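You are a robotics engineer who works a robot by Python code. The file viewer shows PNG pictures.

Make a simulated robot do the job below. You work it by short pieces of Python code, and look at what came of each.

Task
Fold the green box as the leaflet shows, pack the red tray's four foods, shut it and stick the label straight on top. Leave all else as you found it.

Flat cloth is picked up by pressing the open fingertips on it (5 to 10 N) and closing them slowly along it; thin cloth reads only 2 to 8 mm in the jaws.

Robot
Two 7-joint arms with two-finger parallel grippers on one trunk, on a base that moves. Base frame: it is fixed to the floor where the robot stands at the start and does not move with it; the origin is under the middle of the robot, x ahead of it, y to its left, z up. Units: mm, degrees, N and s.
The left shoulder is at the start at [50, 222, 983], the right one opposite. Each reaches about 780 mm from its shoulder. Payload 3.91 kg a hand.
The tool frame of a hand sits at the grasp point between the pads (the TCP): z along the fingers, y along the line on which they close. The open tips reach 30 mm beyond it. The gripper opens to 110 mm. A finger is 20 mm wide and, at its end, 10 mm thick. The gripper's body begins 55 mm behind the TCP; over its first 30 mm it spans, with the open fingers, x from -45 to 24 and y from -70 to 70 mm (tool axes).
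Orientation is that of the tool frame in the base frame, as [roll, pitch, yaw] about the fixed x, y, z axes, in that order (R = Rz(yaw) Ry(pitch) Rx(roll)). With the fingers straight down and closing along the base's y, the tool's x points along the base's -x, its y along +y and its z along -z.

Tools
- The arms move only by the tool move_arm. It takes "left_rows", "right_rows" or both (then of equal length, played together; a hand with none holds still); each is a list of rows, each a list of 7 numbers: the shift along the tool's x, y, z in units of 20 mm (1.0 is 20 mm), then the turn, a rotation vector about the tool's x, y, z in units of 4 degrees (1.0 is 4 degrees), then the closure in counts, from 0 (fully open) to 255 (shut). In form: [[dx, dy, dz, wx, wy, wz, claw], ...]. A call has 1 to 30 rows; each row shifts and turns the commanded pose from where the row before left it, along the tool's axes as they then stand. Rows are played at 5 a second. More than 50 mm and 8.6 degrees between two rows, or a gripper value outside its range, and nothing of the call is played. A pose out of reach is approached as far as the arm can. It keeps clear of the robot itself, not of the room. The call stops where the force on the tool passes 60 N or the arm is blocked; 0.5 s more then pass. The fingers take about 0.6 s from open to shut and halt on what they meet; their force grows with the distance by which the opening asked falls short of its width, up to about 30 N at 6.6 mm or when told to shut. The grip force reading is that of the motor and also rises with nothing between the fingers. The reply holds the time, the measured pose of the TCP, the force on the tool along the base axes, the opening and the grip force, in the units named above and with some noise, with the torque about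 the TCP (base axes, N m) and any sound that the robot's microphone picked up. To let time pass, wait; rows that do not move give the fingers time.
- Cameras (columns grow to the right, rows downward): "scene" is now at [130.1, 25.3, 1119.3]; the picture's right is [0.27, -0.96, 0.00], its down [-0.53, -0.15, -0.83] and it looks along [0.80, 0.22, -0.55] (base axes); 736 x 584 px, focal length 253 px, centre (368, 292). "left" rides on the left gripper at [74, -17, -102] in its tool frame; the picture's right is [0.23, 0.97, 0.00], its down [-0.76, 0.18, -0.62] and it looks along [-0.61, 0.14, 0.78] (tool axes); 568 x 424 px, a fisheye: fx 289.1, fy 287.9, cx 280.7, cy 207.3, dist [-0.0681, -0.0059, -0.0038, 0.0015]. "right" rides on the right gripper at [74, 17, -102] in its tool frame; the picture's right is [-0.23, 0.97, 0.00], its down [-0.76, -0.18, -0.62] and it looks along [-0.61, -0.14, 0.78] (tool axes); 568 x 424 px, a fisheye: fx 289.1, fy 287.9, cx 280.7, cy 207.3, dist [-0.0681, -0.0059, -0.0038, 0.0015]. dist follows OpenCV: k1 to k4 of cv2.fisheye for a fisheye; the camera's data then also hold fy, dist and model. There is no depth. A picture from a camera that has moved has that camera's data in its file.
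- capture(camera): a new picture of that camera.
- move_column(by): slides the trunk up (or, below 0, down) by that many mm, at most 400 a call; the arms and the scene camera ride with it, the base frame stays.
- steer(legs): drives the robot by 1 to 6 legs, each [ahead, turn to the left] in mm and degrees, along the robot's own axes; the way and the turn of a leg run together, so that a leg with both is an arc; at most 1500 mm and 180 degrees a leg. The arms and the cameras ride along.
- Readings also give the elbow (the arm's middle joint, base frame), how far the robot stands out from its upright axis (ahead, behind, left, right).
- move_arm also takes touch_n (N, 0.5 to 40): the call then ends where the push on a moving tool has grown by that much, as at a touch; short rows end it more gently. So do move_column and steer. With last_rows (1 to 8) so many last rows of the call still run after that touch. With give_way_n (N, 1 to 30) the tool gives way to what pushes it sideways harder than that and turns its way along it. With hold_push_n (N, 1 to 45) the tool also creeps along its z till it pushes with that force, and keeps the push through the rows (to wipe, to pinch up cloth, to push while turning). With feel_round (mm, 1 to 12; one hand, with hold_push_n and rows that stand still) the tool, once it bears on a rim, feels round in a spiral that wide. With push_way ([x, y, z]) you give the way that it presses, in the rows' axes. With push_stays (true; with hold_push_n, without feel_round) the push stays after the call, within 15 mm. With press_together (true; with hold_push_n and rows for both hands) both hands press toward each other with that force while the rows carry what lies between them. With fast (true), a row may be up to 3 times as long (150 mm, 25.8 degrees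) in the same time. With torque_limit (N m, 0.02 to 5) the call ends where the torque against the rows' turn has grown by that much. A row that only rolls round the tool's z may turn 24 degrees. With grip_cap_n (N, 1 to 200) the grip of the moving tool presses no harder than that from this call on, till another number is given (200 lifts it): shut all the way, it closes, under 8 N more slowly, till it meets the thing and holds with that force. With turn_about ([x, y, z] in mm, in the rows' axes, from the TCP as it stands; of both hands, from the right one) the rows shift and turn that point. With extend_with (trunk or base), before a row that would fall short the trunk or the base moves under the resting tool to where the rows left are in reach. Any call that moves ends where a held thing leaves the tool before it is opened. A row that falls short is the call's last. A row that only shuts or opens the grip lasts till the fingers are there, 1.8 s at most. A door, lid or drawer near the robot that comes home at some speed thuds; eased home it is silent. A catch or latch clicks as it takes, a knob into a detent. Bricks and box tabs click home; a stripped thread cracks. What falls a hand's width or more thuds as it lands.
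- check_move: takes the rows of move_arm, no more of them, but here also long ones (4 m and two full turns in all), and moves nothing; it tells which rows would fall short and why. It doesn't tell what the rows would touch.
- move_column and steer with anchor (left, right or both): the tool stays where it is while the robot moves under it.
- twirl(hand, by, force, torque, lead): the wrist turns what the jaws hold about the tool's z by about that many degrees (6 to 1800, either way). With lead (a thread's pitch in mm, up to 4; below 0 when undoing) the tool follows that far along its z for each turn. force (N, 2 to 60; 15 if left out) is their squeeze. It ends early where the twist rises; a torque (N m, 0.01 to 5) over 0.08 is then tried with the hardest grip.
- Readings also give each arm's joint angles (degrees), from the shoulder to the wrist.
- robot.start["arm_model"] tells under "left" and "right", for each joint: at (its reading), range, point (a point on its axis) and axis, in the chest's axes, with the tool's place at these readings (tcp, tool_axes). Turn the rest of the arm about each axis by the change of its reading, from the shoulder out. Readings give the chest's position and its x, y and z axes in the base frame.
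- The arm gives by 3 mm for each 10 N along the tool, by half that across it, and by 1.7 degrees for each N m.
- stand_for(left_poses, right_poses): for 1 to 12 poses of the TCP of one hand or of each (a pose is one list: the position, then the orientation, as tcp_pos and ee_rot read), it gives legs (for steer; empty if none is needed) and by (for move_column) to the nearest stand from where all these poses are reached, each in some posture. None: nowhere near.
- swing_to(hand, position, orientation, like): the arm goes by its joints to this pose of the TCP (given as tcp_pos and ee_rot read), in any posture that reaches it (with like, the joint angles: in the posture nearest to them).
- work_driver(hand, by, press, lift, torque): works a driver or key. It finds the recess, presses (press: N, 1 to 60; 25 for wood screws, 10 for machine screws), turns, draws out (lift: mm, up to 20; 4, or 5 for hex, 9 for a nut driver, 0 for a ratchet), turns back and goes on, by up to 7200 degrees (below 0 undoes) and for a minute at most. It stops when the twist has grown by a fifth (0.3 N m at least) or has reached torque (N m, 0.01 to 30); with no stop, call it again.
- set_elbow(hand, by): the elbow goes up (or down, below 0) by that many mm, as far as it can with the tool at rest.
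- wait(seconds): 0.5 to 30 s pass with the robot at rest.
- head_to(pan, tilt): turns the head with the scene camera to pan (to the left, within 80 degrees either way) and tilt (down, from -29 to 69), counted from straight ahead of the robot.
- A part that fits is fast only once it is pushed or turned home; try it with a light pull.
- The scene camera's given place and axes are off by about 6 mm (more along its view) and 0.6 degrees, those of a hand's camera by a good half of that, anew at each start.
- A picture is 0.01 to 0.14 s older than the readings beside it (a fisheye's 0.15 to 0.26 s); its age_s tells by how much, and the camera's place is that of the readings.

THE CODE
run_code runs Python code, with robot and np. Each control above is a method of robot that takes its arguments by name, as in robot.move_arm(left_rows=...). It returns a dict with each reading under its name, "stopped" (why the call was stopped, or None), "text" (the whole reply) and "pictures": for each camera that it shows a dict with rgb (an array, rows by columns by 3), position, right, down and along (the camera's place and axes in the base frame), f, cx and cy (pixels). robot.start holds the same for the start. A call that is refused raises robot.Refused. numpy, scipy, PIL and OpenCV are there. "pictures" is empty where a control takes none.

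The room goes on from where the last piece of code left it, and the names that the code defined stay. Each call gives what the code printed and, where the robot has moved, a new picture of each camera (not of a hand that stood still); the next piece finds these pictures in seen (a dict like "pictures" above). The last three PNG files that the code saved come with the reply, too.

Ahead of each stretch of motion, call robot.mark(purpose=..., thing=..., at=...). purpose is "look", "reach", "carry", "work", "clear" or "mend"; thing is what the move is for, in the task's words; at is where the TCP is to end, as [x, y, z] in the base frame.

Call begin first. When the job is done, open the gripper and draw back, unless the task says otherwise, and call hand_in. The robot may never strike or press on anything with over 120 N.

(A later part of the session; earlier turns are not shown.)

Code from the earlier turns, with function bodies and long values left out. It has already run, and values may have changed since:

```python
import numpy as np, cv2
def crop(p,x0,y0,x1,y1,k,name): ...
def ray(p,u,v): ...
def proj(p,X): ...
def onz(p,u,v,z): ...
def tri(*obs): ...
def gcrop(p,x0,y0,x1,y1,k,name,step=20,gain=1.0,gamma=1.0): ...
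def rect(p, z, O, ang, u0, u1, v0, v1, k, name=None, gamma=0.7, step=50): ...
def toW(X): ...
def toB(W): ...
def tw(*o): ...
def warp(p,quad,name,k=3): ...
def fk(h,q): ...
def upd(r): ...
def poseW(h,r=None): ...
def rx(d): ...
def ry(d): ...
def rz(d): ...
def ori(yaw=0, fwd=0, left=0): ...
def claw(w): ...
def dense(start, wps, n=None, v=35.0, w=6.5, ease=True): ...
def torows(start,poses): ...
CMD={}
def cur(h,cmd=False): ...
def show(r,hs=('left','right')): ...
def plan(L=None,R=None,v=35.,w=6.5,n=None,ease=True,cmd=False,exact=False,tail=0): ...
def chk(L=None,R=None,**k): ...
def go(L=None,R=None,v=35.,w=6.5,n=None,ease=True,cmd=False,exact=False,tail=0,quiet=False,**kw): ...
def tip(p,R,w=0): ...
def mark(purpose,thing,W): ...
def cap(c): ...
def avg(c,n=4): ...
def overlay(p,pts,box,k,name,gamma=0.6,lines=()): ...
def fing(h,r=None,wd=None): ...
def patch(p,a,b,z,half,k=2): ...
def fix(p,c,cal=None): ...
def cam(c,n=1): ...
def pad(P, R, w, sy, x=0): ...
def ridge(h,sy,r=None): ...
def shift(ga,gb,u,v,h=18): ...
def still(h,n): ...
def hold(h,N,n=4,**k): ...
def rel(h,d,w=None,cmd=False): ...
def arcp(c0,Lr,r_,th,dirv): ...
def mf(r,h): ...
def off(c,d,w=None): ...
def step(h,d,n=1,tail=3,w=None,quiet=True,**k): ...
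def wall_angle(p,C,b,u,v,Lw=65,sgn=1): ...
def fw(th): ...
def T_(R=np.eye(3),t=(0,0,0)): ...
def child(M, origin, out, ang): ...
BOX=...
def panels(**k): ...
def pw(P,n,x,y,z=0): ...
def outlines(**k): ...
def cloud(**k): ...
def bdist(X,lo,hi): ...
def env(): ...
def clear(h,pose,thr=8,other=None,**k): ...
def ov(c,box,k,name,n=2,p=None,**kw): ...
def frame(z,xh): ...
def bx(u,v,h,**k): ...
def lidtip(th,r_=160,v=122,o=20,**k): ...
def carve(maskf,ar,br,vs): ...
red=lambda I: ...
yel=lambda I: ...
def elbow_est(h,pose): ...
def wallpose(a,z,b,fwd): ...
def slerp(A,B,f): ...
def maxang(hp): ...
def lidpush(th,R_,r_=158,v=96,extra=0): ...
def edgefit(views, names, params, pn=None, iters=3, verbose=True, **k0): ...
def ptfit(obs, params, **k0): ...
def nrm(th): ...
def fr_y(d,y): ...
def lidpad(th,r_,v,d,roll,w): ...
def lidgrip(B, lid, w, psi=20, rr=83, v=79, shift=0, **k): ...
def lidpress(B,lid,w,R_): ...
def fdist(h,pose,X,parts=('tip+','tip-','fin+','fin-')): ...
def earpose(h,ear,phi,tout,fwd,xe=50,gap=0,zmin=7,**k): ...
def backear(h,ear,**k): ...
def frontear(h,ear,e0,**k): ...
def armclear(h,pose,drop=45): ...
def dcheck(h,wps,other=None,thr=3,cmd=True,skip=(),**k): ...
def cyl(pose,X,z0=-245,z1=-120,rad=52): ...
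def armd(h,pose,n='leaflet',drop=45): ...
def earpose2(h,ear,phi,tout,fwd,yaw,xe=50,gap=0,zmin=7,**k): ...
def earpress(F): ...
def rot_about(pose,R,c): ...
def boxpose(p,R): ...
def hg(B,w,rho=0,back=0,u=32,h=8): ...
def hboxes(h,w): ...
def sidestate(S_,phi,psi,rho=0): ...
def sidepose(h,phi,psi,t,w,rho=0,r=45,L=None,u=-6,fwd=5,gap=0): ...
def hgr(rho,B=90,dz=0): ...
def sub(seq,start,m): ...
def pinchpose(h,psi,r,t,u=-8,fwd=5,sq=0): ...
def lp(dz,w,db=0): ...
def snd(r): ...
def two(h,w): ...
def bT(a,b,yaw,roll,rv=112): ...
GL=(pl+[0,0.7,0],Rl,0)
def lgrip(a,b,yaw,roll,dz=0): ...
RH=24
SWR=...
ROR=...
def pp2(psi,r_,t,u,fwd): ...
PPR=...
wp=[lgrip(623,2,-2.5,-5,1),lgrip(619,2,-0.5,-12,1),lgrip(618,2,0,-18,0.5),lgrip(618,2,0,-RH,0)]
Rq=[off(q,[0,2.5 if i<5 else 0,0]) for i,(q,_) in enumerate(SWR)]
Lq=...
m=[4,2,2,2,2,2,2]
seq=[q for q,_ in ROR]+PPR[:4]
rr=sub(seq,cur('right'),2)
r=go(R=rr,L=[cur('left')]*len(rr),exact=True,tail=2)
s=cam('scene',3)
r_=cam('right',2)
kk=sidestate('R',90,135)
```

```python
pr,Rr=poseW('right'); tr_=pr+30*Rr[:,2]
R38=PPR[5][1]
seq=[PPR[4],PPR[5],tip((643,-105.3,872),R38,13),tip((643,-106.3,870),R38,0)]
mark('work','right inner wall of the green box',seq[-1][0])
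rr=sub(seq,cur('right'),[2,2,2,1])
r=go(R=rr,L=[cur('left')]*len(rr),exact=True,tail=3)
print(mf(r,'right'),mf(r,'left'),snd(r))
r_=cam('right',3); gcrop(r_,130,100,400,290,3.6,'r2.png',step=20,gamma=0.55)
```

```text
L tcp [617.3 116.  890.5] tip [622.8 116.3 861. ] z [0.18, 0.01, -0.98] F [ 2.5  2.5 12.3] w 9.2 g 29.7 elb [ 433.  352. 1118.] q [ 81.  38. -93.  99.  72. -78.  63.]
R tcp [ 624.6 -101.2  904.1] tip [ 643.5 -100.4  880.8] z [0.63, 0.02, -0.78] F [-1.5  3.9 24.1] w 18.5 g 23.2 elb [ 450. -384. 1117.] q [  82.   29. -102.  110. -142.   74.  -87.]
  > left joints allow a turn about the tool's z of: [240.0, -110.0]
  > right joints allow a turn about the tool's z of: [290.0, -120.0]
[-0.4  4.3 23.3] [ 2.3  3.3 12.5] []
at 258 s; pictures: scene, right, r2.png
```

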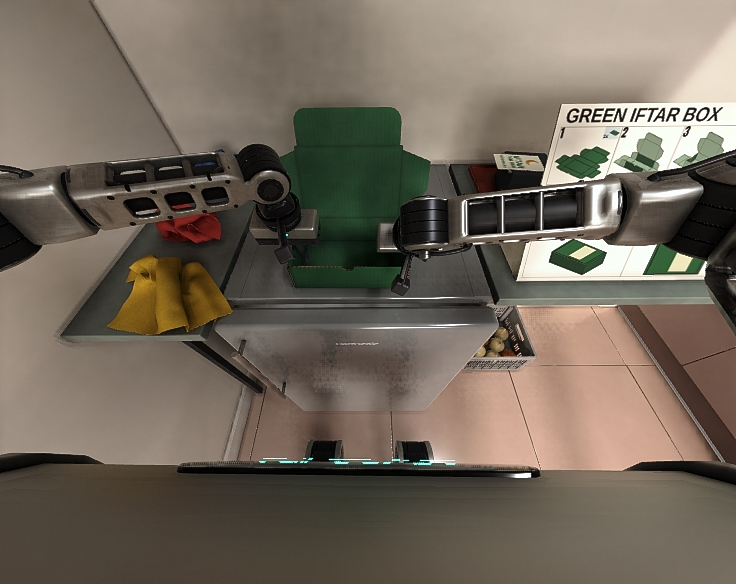

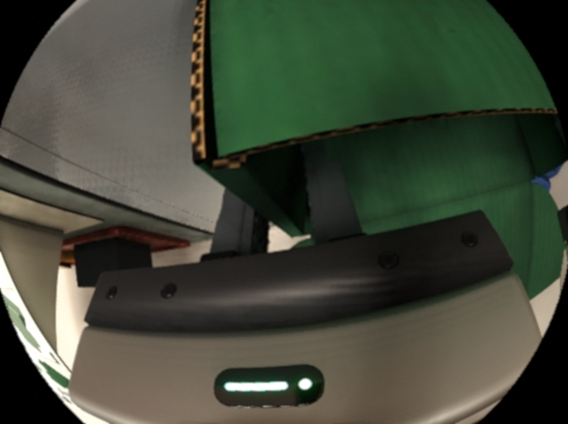

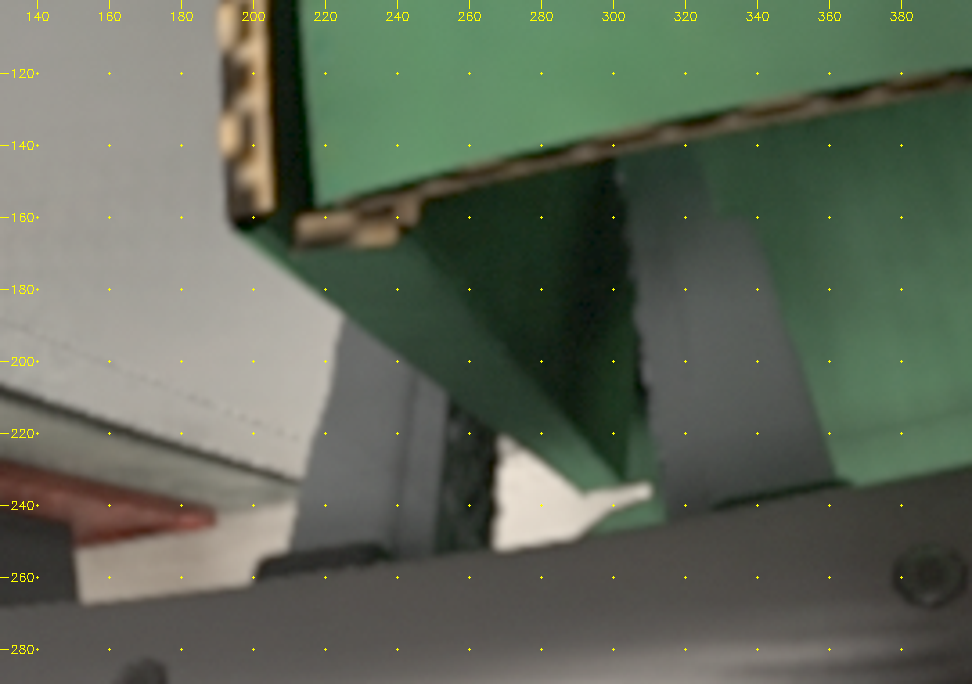

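```python
r=go(R=[off(cur('right'),[0,0,13],0)],L=[cur('left')],n=4,tail=3,ease=False)
print(mf(r,'right'),mf(r,'left'),snd(r))
r_=cam('right',3); gcrop(r_,130,100,400,290,3.6,'r2.png',step=20,gamma=0.55)
```

```text
L tcp [617.1 114.3 890.4] tip [622.6 114.5 860.9] z [0.18, 0.01, -0.98] F [ 1.2  2.2 13.2] w 9.2 g 29.9 elb [ 430.  355. 1117.] q [ 81.  38. -93.  99.  72. -78.  64.]
R tcp [ 622.8 -105.6  907. ] tip [ 641.2 -105.5  883.4] z [0.62, 0.0, -0.79] F [-1.2 -1.2  4. ] w 8.7 g 30.0 elb [ 451. -381. 1120.] q [  83.   29. -102.  110. -140.   76.  -88.]
  > left joints allow a turn about the tool's z of: [240.0, -110.0]
  > right joints allow a turn about the tool's z of: [290.0, -120.0]
[-0.7  0.2  3.7] [-0.1  2.6 13.1] []
at 259 s; pictures: scene, right, r2.png
```

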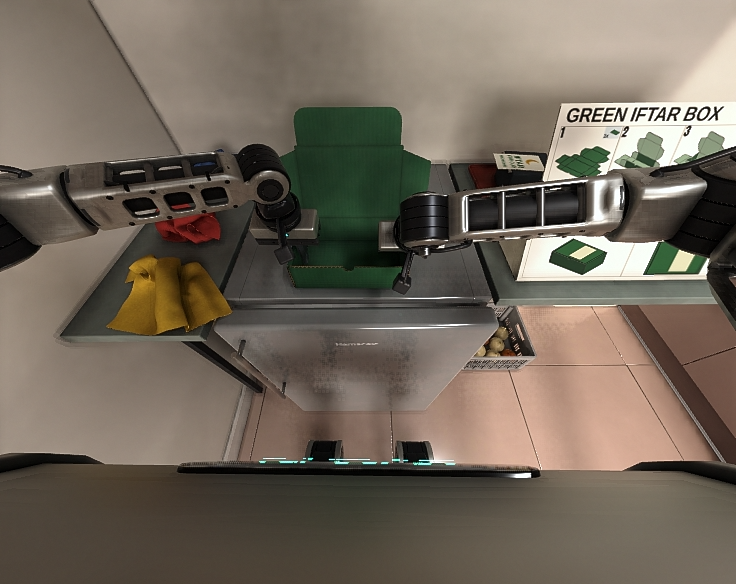

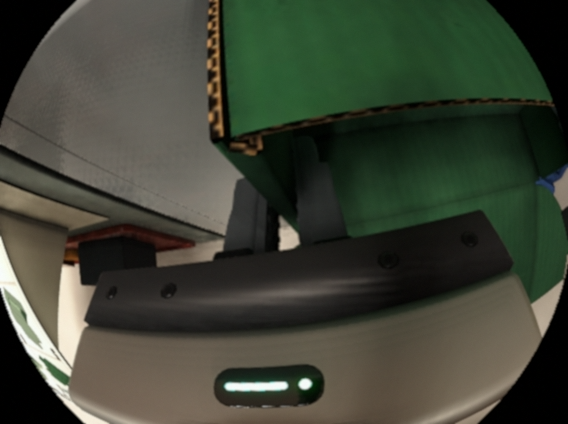

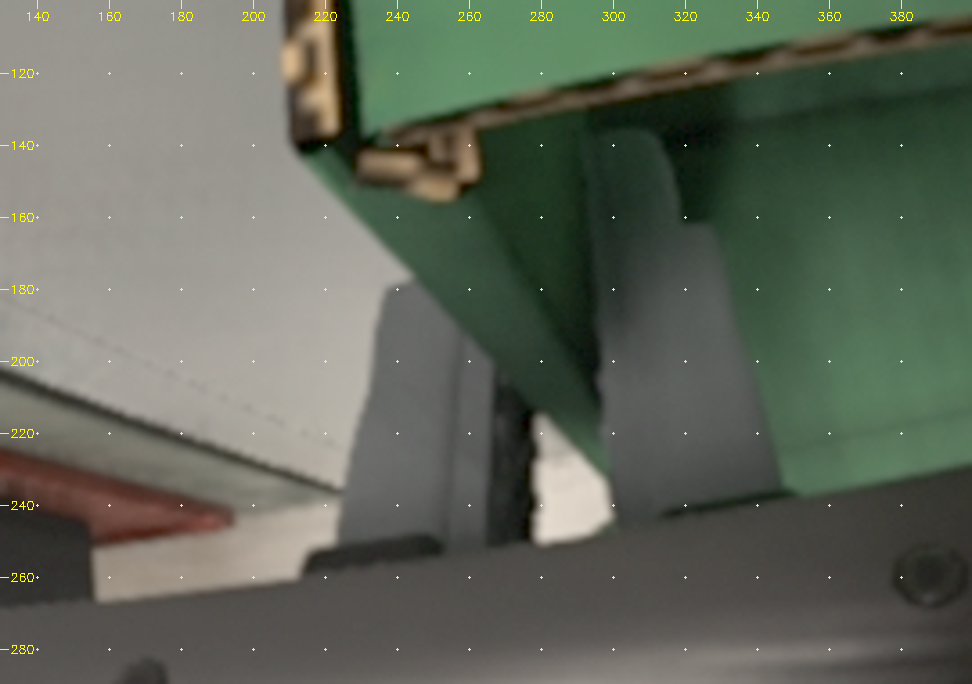

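```python
mark('work','right side wall of the green box (press its spine)',off(cur('right'),[0,0,-21])[0])
r=go(R=[off(cur('right'),[0,0,0],0)],n=1,quiet=True,grip_cap_n=4)
r=go(R=[off(cur('right'),[0,-0.5,-34],0)],n=10,tail=3,ease=False)
print(mf(r,'right'),np.round(toW(r['right_moment']),2),mf(r,'left'),snd(r))
r_=cam('right',3); gcrop(r_,130,100,400,290,3.6,'r2.png',step=20,gamma=0.55)
```

```text
R tcp [ 623.8 -105.4  887.6] tip [ 641.9 -105.4  863.6] z [0.6, 0.0, -0.8] F [-2.8 -3.7 32.2] w 9.7 g 5.7 elb [ 452. -377. 1110.] q [  81.   28. -103.  107. -141.   74.  -88.]
  > right joints allow a turn about the tool's z of: [290.0, -120.0]
  > heard: click, click
[-2.3 -4.2 32.5] [-0.2  1.2 -0.2] [ 3.4  2.2 11.3] ['heard: click, click']
at 263 s; pictures: scene, right, r2.png
```

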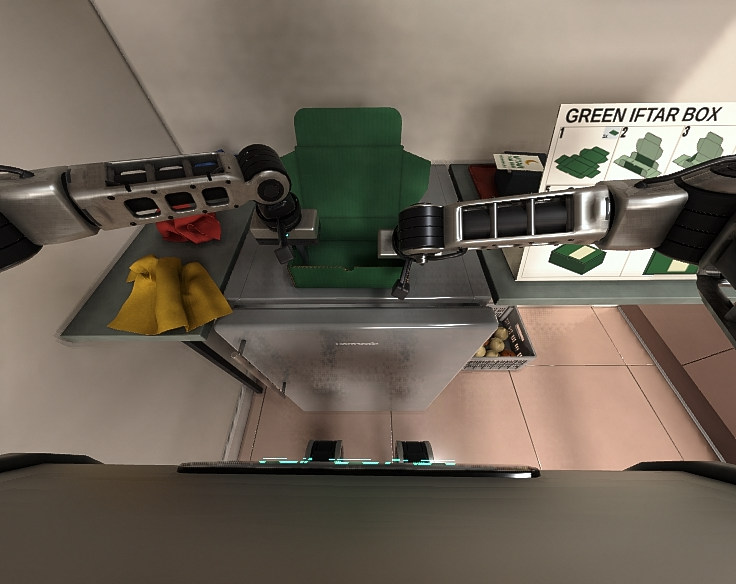

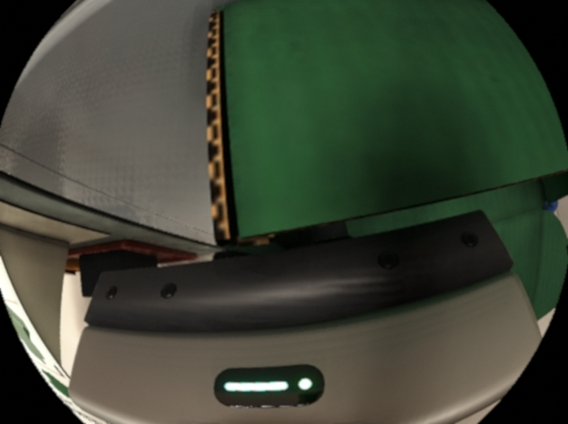

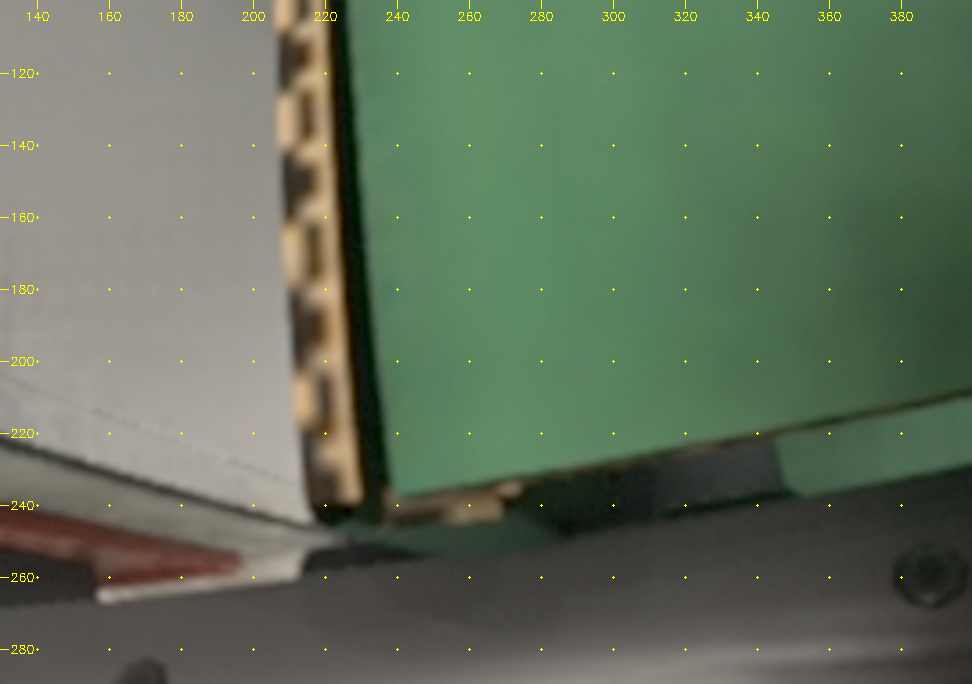

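```python
BOX.update(oR=90,sR=82,iR=98,oL=90,sL=82,iL=98,F=90,B=87,roll=0)
s=cam('scene',4); gcrop(s,262,95,442,300,5,'s.png',step=10,gamma=0.6)
def lidframe(**k):
    M=panels(**k)['lid'][0]; return M[:3,3],M[:3,0],M[:3,1],M[:3,2]
def flapR(sg,t,psi,up,**k):
    O,ey,ev,en=lidframe(**k); t=np.radians(t); ps=np.radians(psi)
    d=-np.cos(ps)*(np.cos(t)*sg*ev+np.sin(t)*en)-np.sin(ps)*ey; c=np.cos(t)*en-np.sin(t)*sg*ev
    R_=fr_y(d,c)
    if (R_[:,0]@ey>0)!=up: R_=fr_y(d,-c)
    return R_,c
def flappose(h,fl,t,w,psi=20,up=True,r=43,L=None,y=88,gap=0,**k):
    sg=1 if h=='left' else -1; nm='fl' if sg>0 else 'fr'; kk={**k,nm:fl}
    O,ey,ev,en=lidframe(**k); R_,c=flapR(sg,t,psi,up,**k); d=R_[:,2]; f=np.radians(fl)
    X=cloud(**kk)[nm]; front=('tip+','fin+') if R_[:,1]@c>0 else ('tip-','fin-')
    e=np.cos(f)*sg*ev+np.sin(f)*en; m=np.sin(f)*sg*ev-np.cos(f)*en; H=O+102*sg*ev+y*ey
    if L is not None: p=H+54*e+L*d-c*(w/2+6); n=-c
    else: p=H+r*e-c*(w/2+(10 if fl<75 else 5 if fl<100 else 1.3)); n=m
    for o in np.arange(40,-12,-0.25):
        pose=tip(p+o*n,R_,w)
        if fdist(h,pose,X,front)<1.5+gap: break
    return pose
ov('scene',(242,90,482,310),4,'s2.png',p=s)
```

```text
at 263 s; pictures: s.png, s2.png
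```

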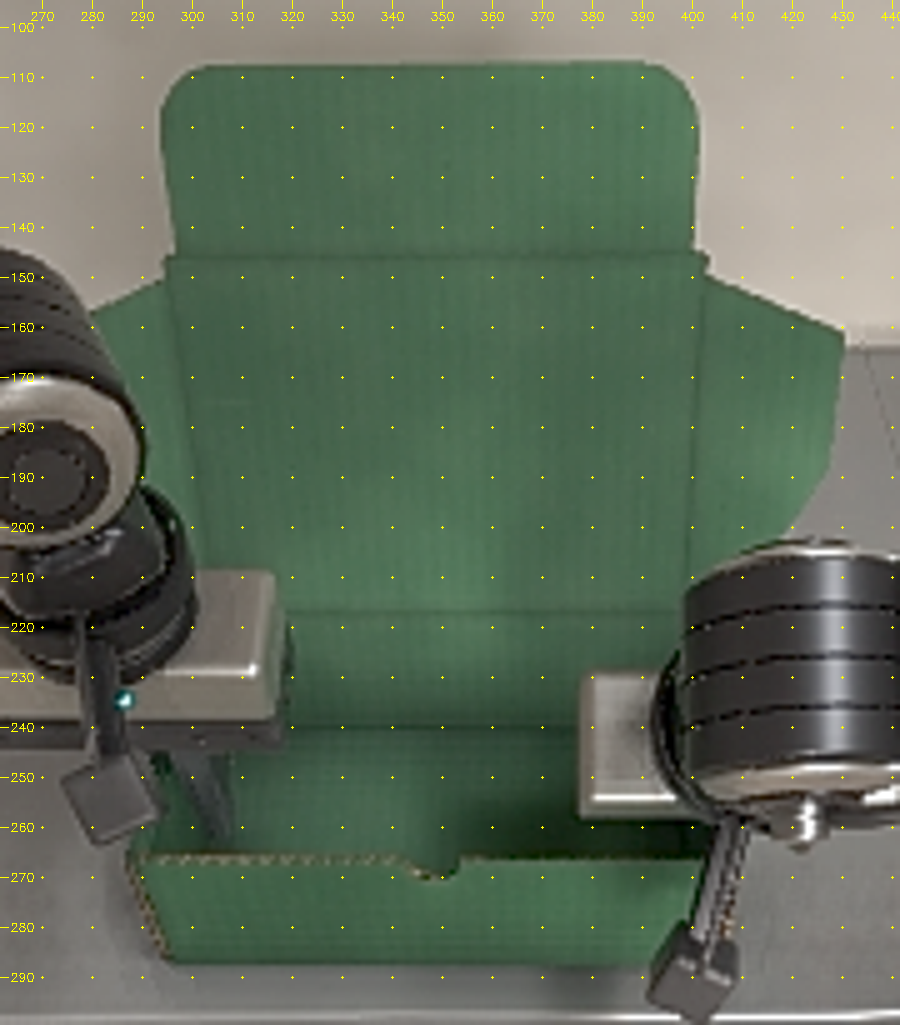

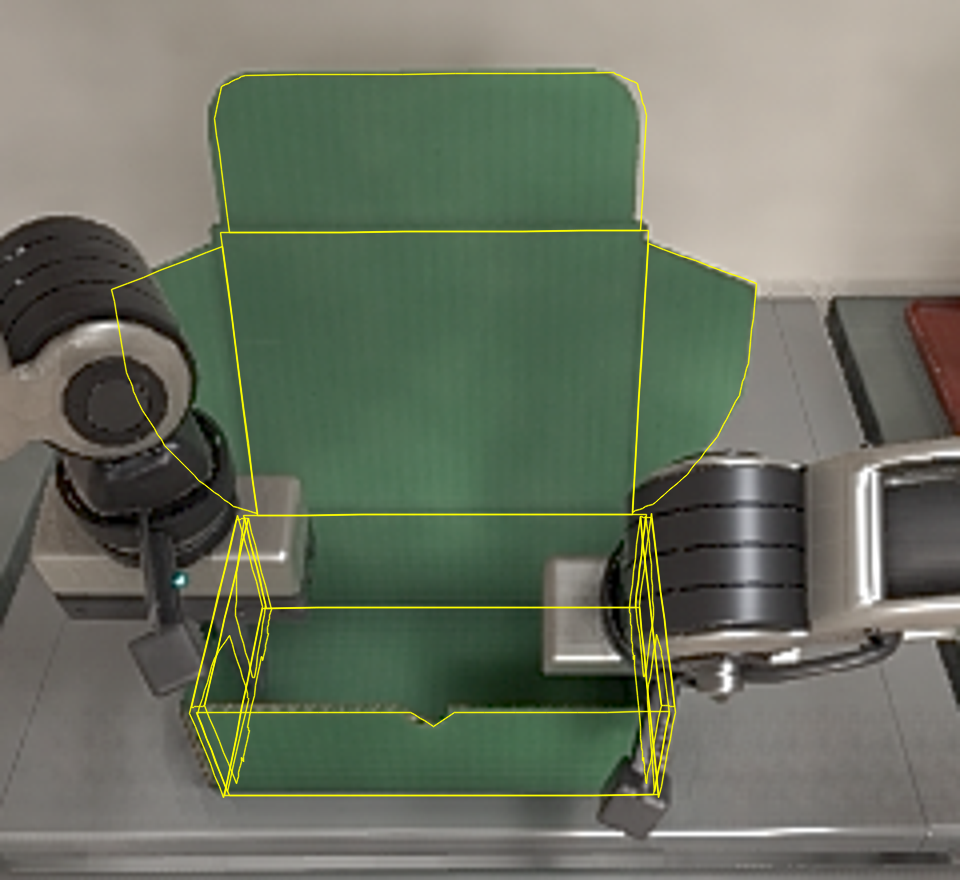

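```python
BOX.update(a=598,b=4.5,yaw=0,lid=-21,fl=25,fr=0)
def LF(up):
    sp=[(25,42,50,14,7),(40,42,52,14,0),(55,38,56,None,0),(72,28,60,None,0),(90,14,58,None,0),(107,3,50,None,0)]
    return [(fl,flappose('left',fl,t,w,up=up,L=L,gap=g)) for fl,t,w,L,g in sp]
def flappinch(h,fl,r_=43,psi=20,up=True,y=88,t=0,**k):
    sg=1 if h=='left' else -1; O,ey,ev,en=lidframe(**k); R_,c=flapR(sg,t,psi,up,**k); f=np.radians(fl)
    P_=O+y*ey+sg*ev*(102+r_*np.cos(f)+1.5*np.sin(f)+2)+en*(r_*np.sin(f)-1.5*np.cos(f)); g=(P_-O)@en+1.5
    return tip(P_-en*g/2,R_,max(g-1,0))
for up in (True,False):
    seq=LF(up)+[(fl,flappinch('left',fl,up=up)) for fl in (122,138,155,172)]
    for fl,q in seq: print(up,fl,np.round(q[0]+30*q[1][:,2]),round(q[2]),clear('left',q,thr=8,fl=fl),'|',armclear('left',q),elbow_est('left',q))
    c=cur('left'); q0=seq[0][1]
    mid=(0.5*(c[0]+q0[0])+[0,20,50],slerp(c[1],q0[1],0.5),40)
    chk(L=[off(c,[0,0,70],24),mid,q0]+[q for _,q in seq[1:]])
```

```text
True 25 [725. 179. 983.] 50  |  (array([ 358.,  430., 1132.]), 470)
True 40 [710. 167. 989.] 52 tip+/fl 6; fin+/fl 1 |  (array([ 350.,  436., 1135.]), 452)
True 55 [703. 157. 998.] 56 tip+/fl 1; fin+/fl 3 |  (array([ 353.,  435., 1137.]), 454)
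True 72 [702. 142. 998.] 60 tip+/fl 1 |  (array([ 372.,  419., 1131.]), 483)
True 90 [ 697.  120. 1000.] 58 tip+/fl 1 |  (array([ 403.,  389., 1123.]), 520)
True 107 [ 692.   99. 1003.] 50 tip+/fl 1 |  (array([ 430.,  352., 1116.]), 547)
True 122 [ 690.   87. 1004.] 38 tip-/lid 2; fin-/lid 2; tip+/fl 2; tip-/fl 2; fin-/fl 2 |  (array([ 438.,  339., 1114.]), 553)
True 138 [ 693.   78. 1002.] 30 tip-/lid 2; fin-/lid 2; tip+/fl 3; fin-/fl 2 |  (array([ 442.,  332., 1113.]), 555)
True 155 [ 698.   70. 1000.] 20 tip-/lid 2; fin-/lid 2; tip+/fl 3; fin-/fl 2 |  (array([ 447.,  323., 1112.]), 559)
True 172 [703.  66. 998.] 8 tip-/lid 2; fin-/lid 2; tip+/fl 2; tip-/fl 5; fin+/fl 5; fin-/fl 2 |  (array([ 451.,  313., 1111.]), 564)
check(35): every row is in reach
False 25 [725. 179. 983.] 50  |  (array([ 358.,  430., 1132.]), 470)
False 40 [710. 167. 989.] 52 tip-/fl 6; fin-/fl 1 |  (array([ 350.,  436., 1135.]), 452)
False 55 [703. 157. 998.] 56 tip-/fl 1; fin-/fl 3 |  (array([ 353.,  435., 1137.]), 454)
False 72 [702. 142. 998.] 60 tip-/fl 1 |  (array([ 372.,  419., 1131.]), 483)
False 90 [ 697.  120. 1000.] 58 tip-/fl 1 |  (array([ 403.,  389., 1123.]), 520)
False 107 [ 692.   99. 1003.] 50 tip-/fl 1 |  (array([ 430.,  352., 1116.]), 547)
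False 122 [ 690.   87. 1004.] 38 tip+/lid 2; fin+/lid 2; tip+/fl 2; tip-/fl 2; fin+/fl 2 |  (array([ 438.,  339., 1114.]), 553)
False 138 [ 693.   78. 1002.] 30 tip+/lid 2; fin+/lid 2; tip-/fl 3; fin+/fl 2 |  (array([ 442.,  332., 1113.]), 555)
False 155 [ 698.   70. 1000.] 20 tip+/lid 2; fin+/lid 2; tip-/fl 3; fin+/fl 2 |  (array([ 447.,  323., 1112.]), 559)
False 172 [703.  66. 998.] 8 tip+/lid 2; fin+/lid 2; tip+/fl 5; tip-/fl 2; fin+/fl 2; fin-/fl 5 |  (array([ 451.,  313., 1111.]), 564)
check(20): every row is in reach
at 263 s; pictures: scene
```

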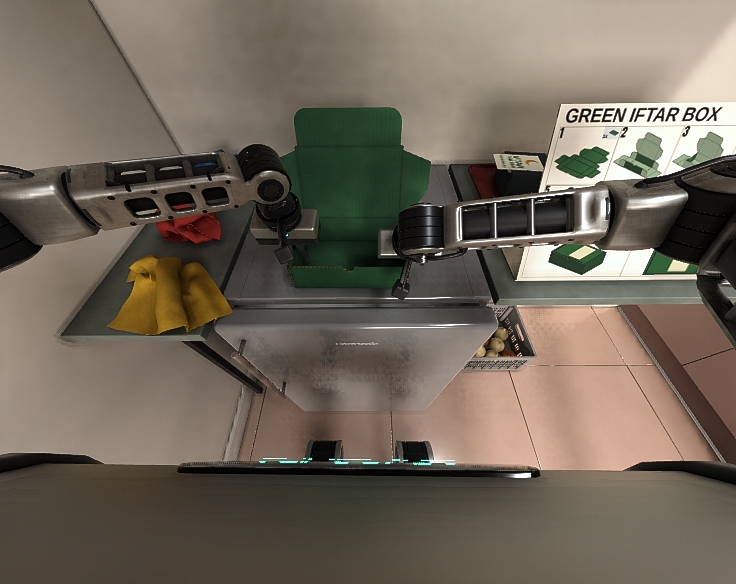

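```python
LFs=LF(False); q0=LFs[0][1]
PREF=(q0[0]-14*q0[1][:,2]+[0,10,0],q0[1],50)
pl,Rl=poseW('left'); CMD['left']=(pl-[0,0,6],Rl,0); pr,Rr=poseW('right'); CMD['right']=(pr+[1,0,-16.5],rz(0)@ry(-2)@Rr,0)
c=(pl,Rl,0)
Lw=[off(c,[0,0,2],20),off(c,[0,0,35],24),off(c,[0,4,68],28)]
mid=(0.45*c[0]+0.55*PREF[0]+[-18,22,38],slerp(c[1],PREF[1],0.5),40)
dcheck('left',Lw+[mid,PREF],other=cur('right'),thr=10,skip=('iL','oL','sL','eFL','eBL','base','table'),a=620)
print([clear('left',q,thr=25,fl=fl) for fl,q in LFs])
RHold=(pr+[0,0,-2],Rr,0)
mark('reach','left lid flap of the green box',PREF[0])
r=go(L=Lw,R=[RHold]*3,cmd=True,n=5,ease=False,quiet=True,grip_cap_n=200); print(snd(r),mf(r,'right'),r['stopped'])
r=go(L=[mid,PREF],R=[off(RHold,[-11,0,0.5]),off(RHold,[-22,0,0.5]),off(RHold,[-22,0,-5])],cmd=True,v=25,w=7.5,tail=1); print(snd(r))
s=cam('scene',3); l=cam('left',2)
ov('scene',(202,90,482,320),3.6,'s.png',p=s); ov('left',(0,0,568,424),1.6,'l.png',p=l)
```

```text
dcheck left ['18/29 arm/wall 14', '19/29 arm/wall 13', '20/29 arm/wall 12', '21/29 arm/wall 12', '22/29 arm/wall 12', '23/29 arm/wall 12', '24/29 arm/wall 13', '25/29 arm/wall 14']
['tip-/fl 13; fin-/fl 8', 'tip-/fl 6; fin-/fl 1', 'tip-/fl 1; fin-/fl 3', 'tip-/fl 1; fin-/fl 9', 'tip-/fl 1; fin-/fl 15', 'tip+/lid 10; fin+/lid 11; tip+/fl 10; tip-/fl 1; fin+/fl 11; fin-/fl 16']
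[] [-1.6  0.1  4.5] None
L tcp [ 706.2  219.3 1005.7] tip [719.1 198.3 988.6] z [0.43, -0.7, -0.57] F [-0.4 -0.8 -0.1] w 50.1 g 0.0 elb [ 347.  434. 1104.] q [ 72.  60. -71.  82. 121. -51. -30.]
R tcp [ 602.9 -106.4  886. ] tip [ 620.5 -106.4  861.7] z [0.59, 0.0, -0.81] F [ 0.2 -1.9 13.6] w 8.9 g 30.0 elb [ 450. -387. 1106.] q [  82.   29. -103.  112. -140.   77.  -86.]
  > left joints allow a turn about the tool's z of: [140.0, -220.0]
  > right joints allow a turn about the tool's z of: [290.0, -120.0]
[]
at 268 s; pictures: scene, right, left, s.png, l.png
```

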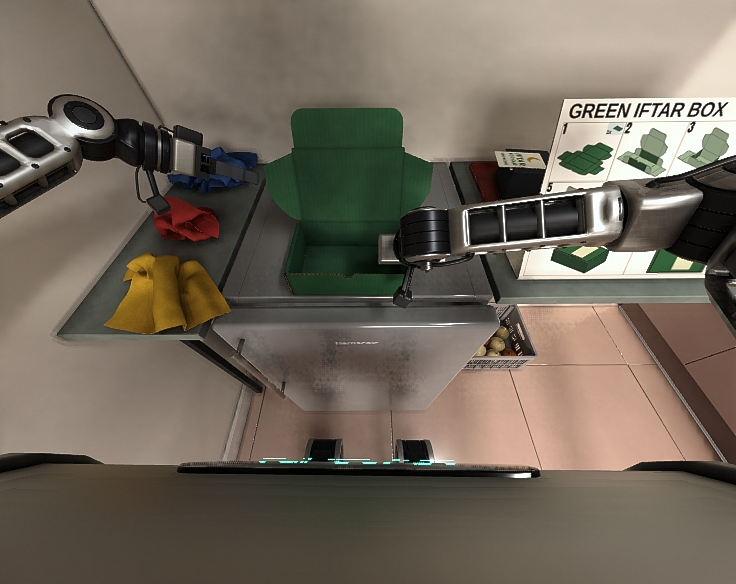

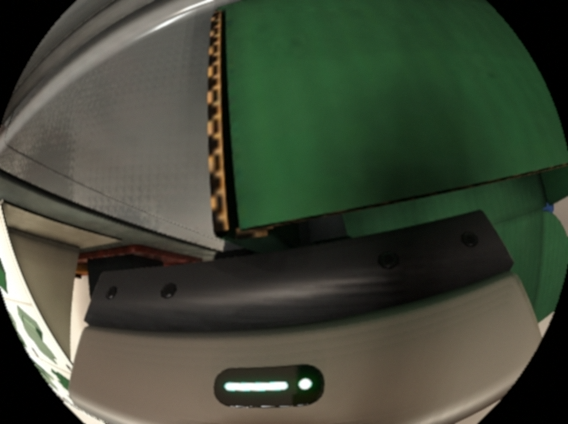

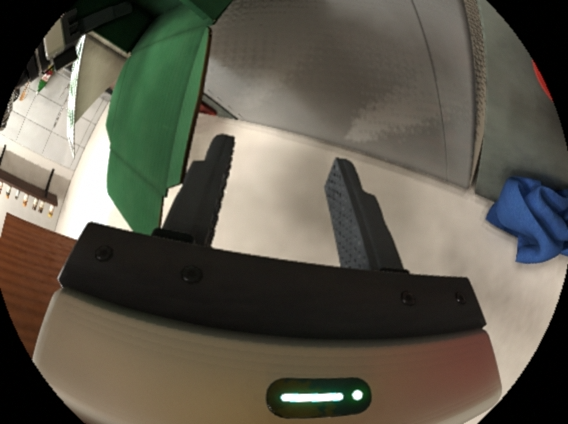

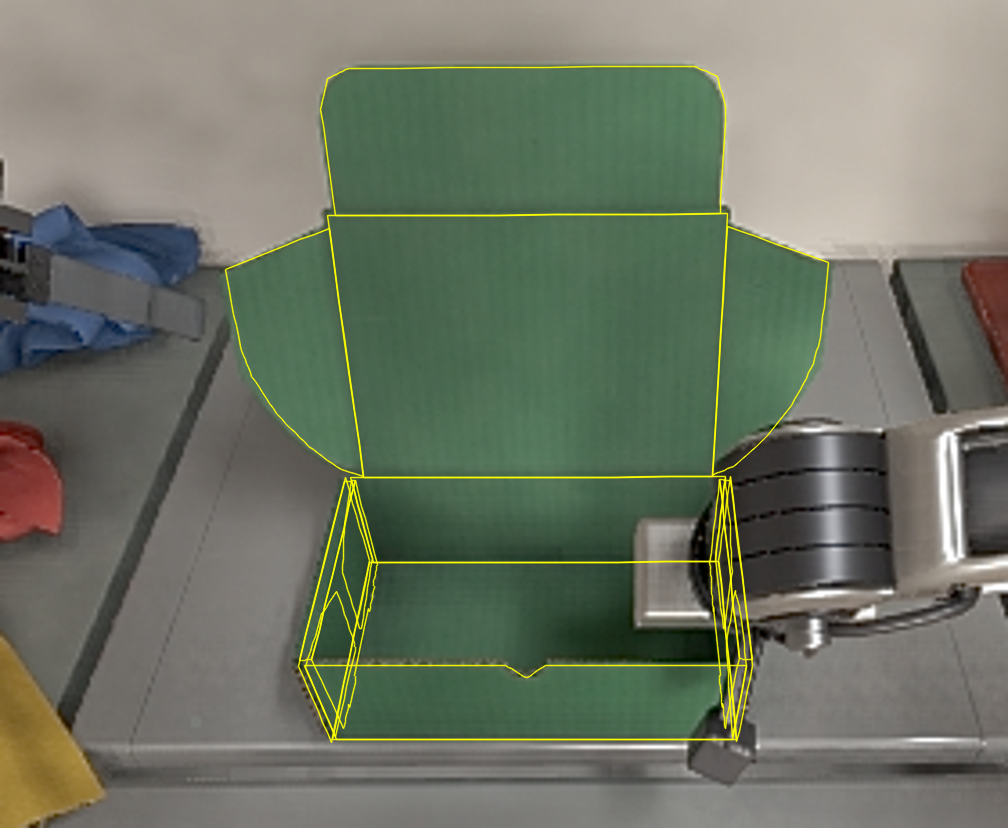

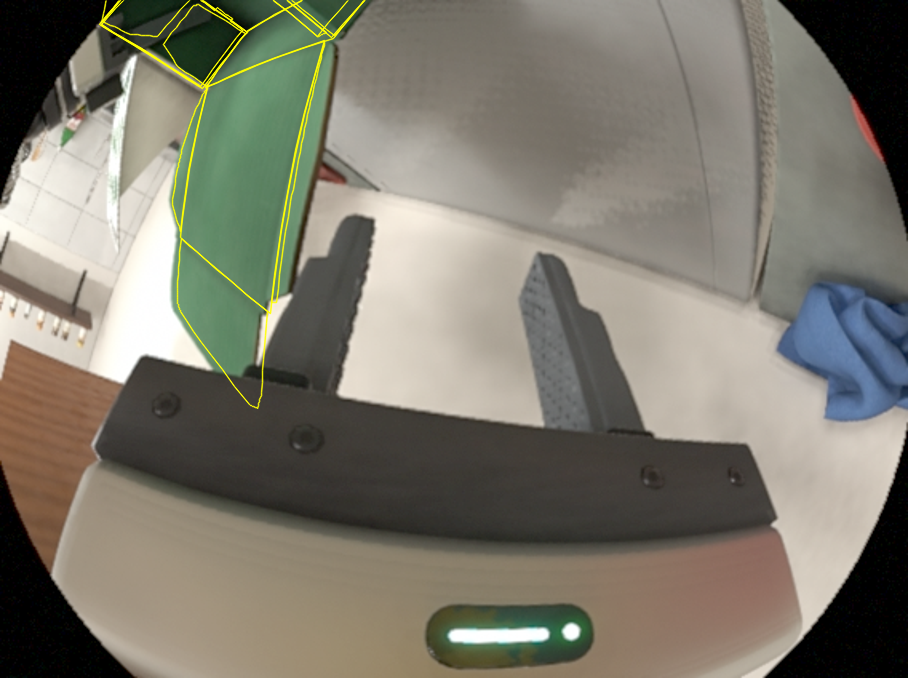

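```python
f=ptfit([(l,'fl',54,-111,183,183),(l,'fl',0,-128,170,191),(l,'lid',133.5,-102,113,150),(l,'fl',54,-75,196,126),(s,'fl',54,-111,264.5,164.5),(s,'lid',133.5,102,292,148.5)],['fl','lid'])
BOX['fl']=float(f['fl']); BOX['lid']=float(f['lid'])
f0=BOX['fl']
sp=[(f0,42,50,15,4),(f0+3,42,50,16.5,-0.5),(32,42,50,16.5,-0.5),(45,42,52,16,0),(58,38,56,None,0),(73,28,60,None,0),(90,14,58,None,0),(107,3,50,None,0)]
LFs=[(fl,flappose('left',fl,t,w,up=False,L=L,gap=g)) for fl,t,w,L,g in sp]
for fl,q in LFs: print(round(fl),np.round(q[0]+30*q[1][:,2]))
mark('work','left lid flap of the green box',LFs[5][1][0])
rr=sub([q for _,q in LFs[:6]],cur('left'),[3,1,2,2,2,2])
r=go(L=rr,R=[cur('right')]*len(rr),exact=True,tail=3)
print(mf(r,'left'),mf(r,'right'),snd(r))
s=cam('scene',3); l=cam('left',2)
ov('scene',(202,90,482,320),3.6,'s.png',p=s,fl=73); ov('left',(0,0,568,424),1.6,'l.png',p=l,fl=73)
```

```text
{'fl': 17.4, 'lid': -21.2} res [1.7, 6.3, -0.5, -2.5, -0.9, -2.5, -2.0, 0.9, -0.6, -0.7, 0.4, 0.9]
17 [730. 179. 980.]
20 [725. 174. 982.]
32 [716. 169. 986.]
45 [708. 162. 990.]
58 [702. 155. 998.]
73 [702. 142. 998.]
90 [ 697.  120. 1000.]
107 [ 692.   99. 1003.]
L tcp [ 695.   167.  1014.3] tip [702.8 142.  999.6] z [0.26, -0.83, -0.49] F [-0.1  1.1 -0.2] w 59.8 g 0.0 elb [ 369.  417. 1090.] q [ 69.  53. -66.  78. 128. -59. -39.]
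R tcp [ 602.8 -106.6  885.9] tip [ 620.4 -106.4  861.6] z [0.59, 0.01, -0.81] F [-0.  -3.4 12.4] w 8.9 g 30.1 elb [ 452. -386. 1106.] q [  82.   30. -103.  113. -140.   76.  -86.]
  > left joints allow a turn about the tool's z of: [140.0, -230.0]
  > right joints allow a turn about the tool's z of: [290.0, -120.0]
[ 0.4  1.8 -1.1] [ 0.1 -3.9 12.7] []
at 271 s; pictures: scene, left, s.png, l.png
```

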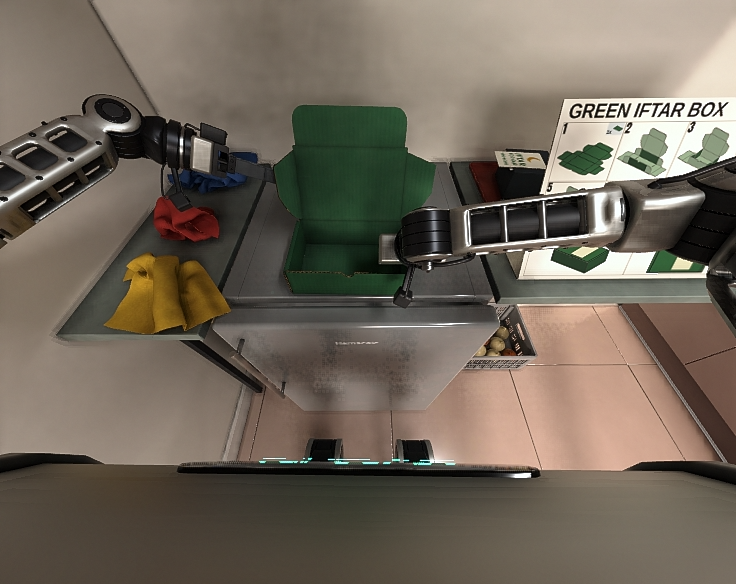

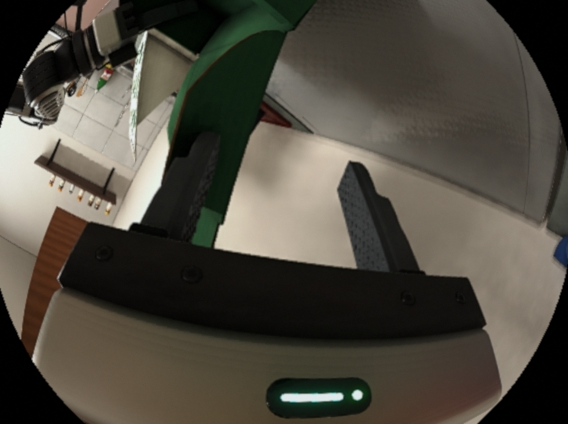

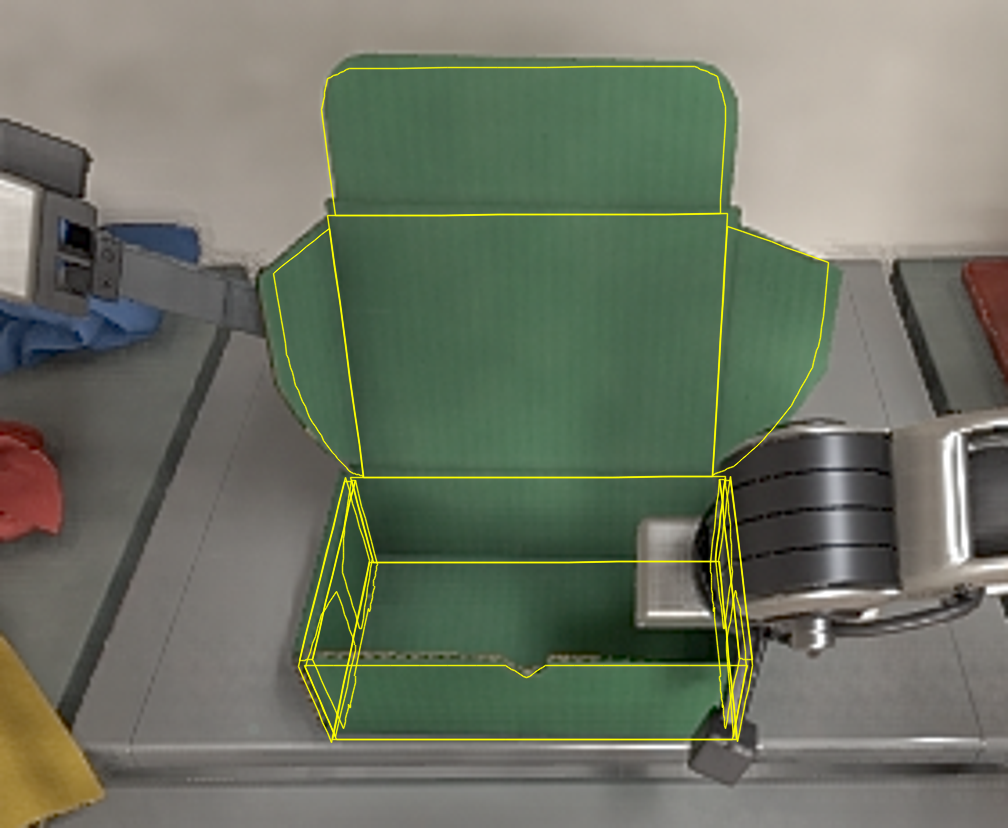

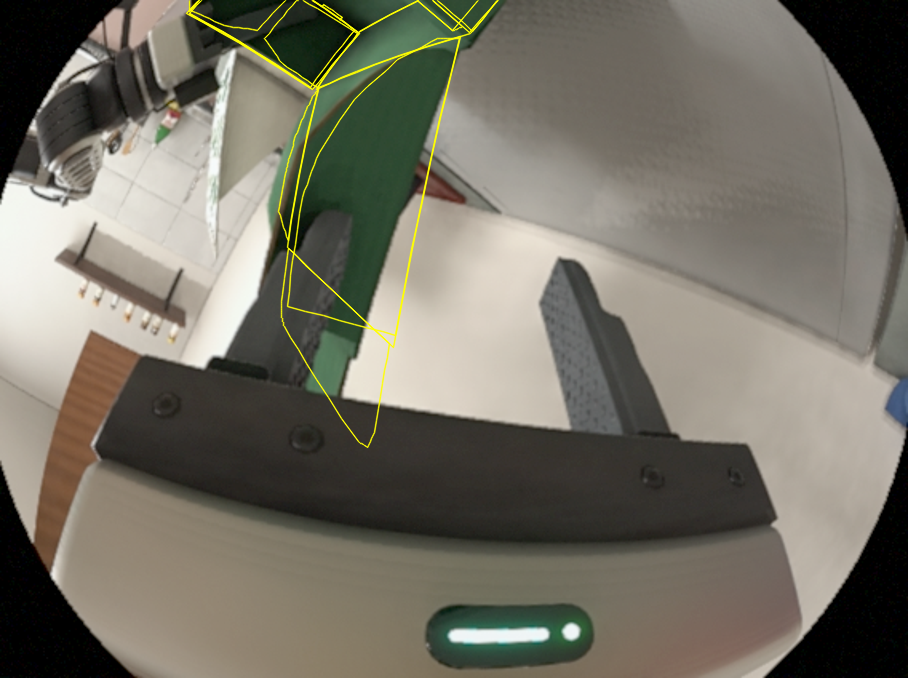

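```python
BOX['a']=599; BOX['b']=3.5
seq=[off(q,[0,-2,0]) for _,q in LFs[6:]]+[flappinch('left',fl,up=False) for fl in (122,138,155,170)]
seq.append((seq[-1][0]+[1,-1,0],seq[-1][1],0))
mark('work','left lid flap of the green box',seq[-1][0])
rr=sub(seq,cur('left'),[2,2,2,2,2,2,1])
r=go(L=rr,R=[cur('right')]*len(rr),exact=True,tail=3)
print(mf(r,'left'),np.round(toW(r['left_moment']),2),mf(r,'right'),snd(r))
s=cam('scene',3); l=cam('left',2)
ov('scene',(202,90,482,320),3.6,'s.png',p=s,fl=176); ov('left',(0,0,568,424),1.6,'l.png',p=l,fl=176)
```

```text
L tcp [ 709.4   95.3 1007. ] tip [705.1  67.1 997.7] z [-0.14, -0.94, -0.31] F [2.9 7.3 2.7] w 7.0 g 30.1 elb [ 451.  307. 1078.] q [ 72.  27. -62.  41. 137. -88. -64.]
R tcp [ 602.6 -106.7  885.9] tip [ 620.2 -106.3  861.6] z [0.59, 0.01, -0.81] F [-0.8 -4.1 12.6] w 8.9 g 30.1 elb [ 450. -385. 1108.] q [  81.   30. -103.  113. -141.   76.  -86.]
  > left joints allow a turn about the tool's z of: [110.0, -240.0]
  > right joints allow a turn about the tool's z of: [290.0, -120.0]
[2.9 6.9 2.6] [-0.  -0.2 -0.2] [-0.7 -4.9 12.5] []
at 274 s; pictures: scene, left, s.png, l.png
```

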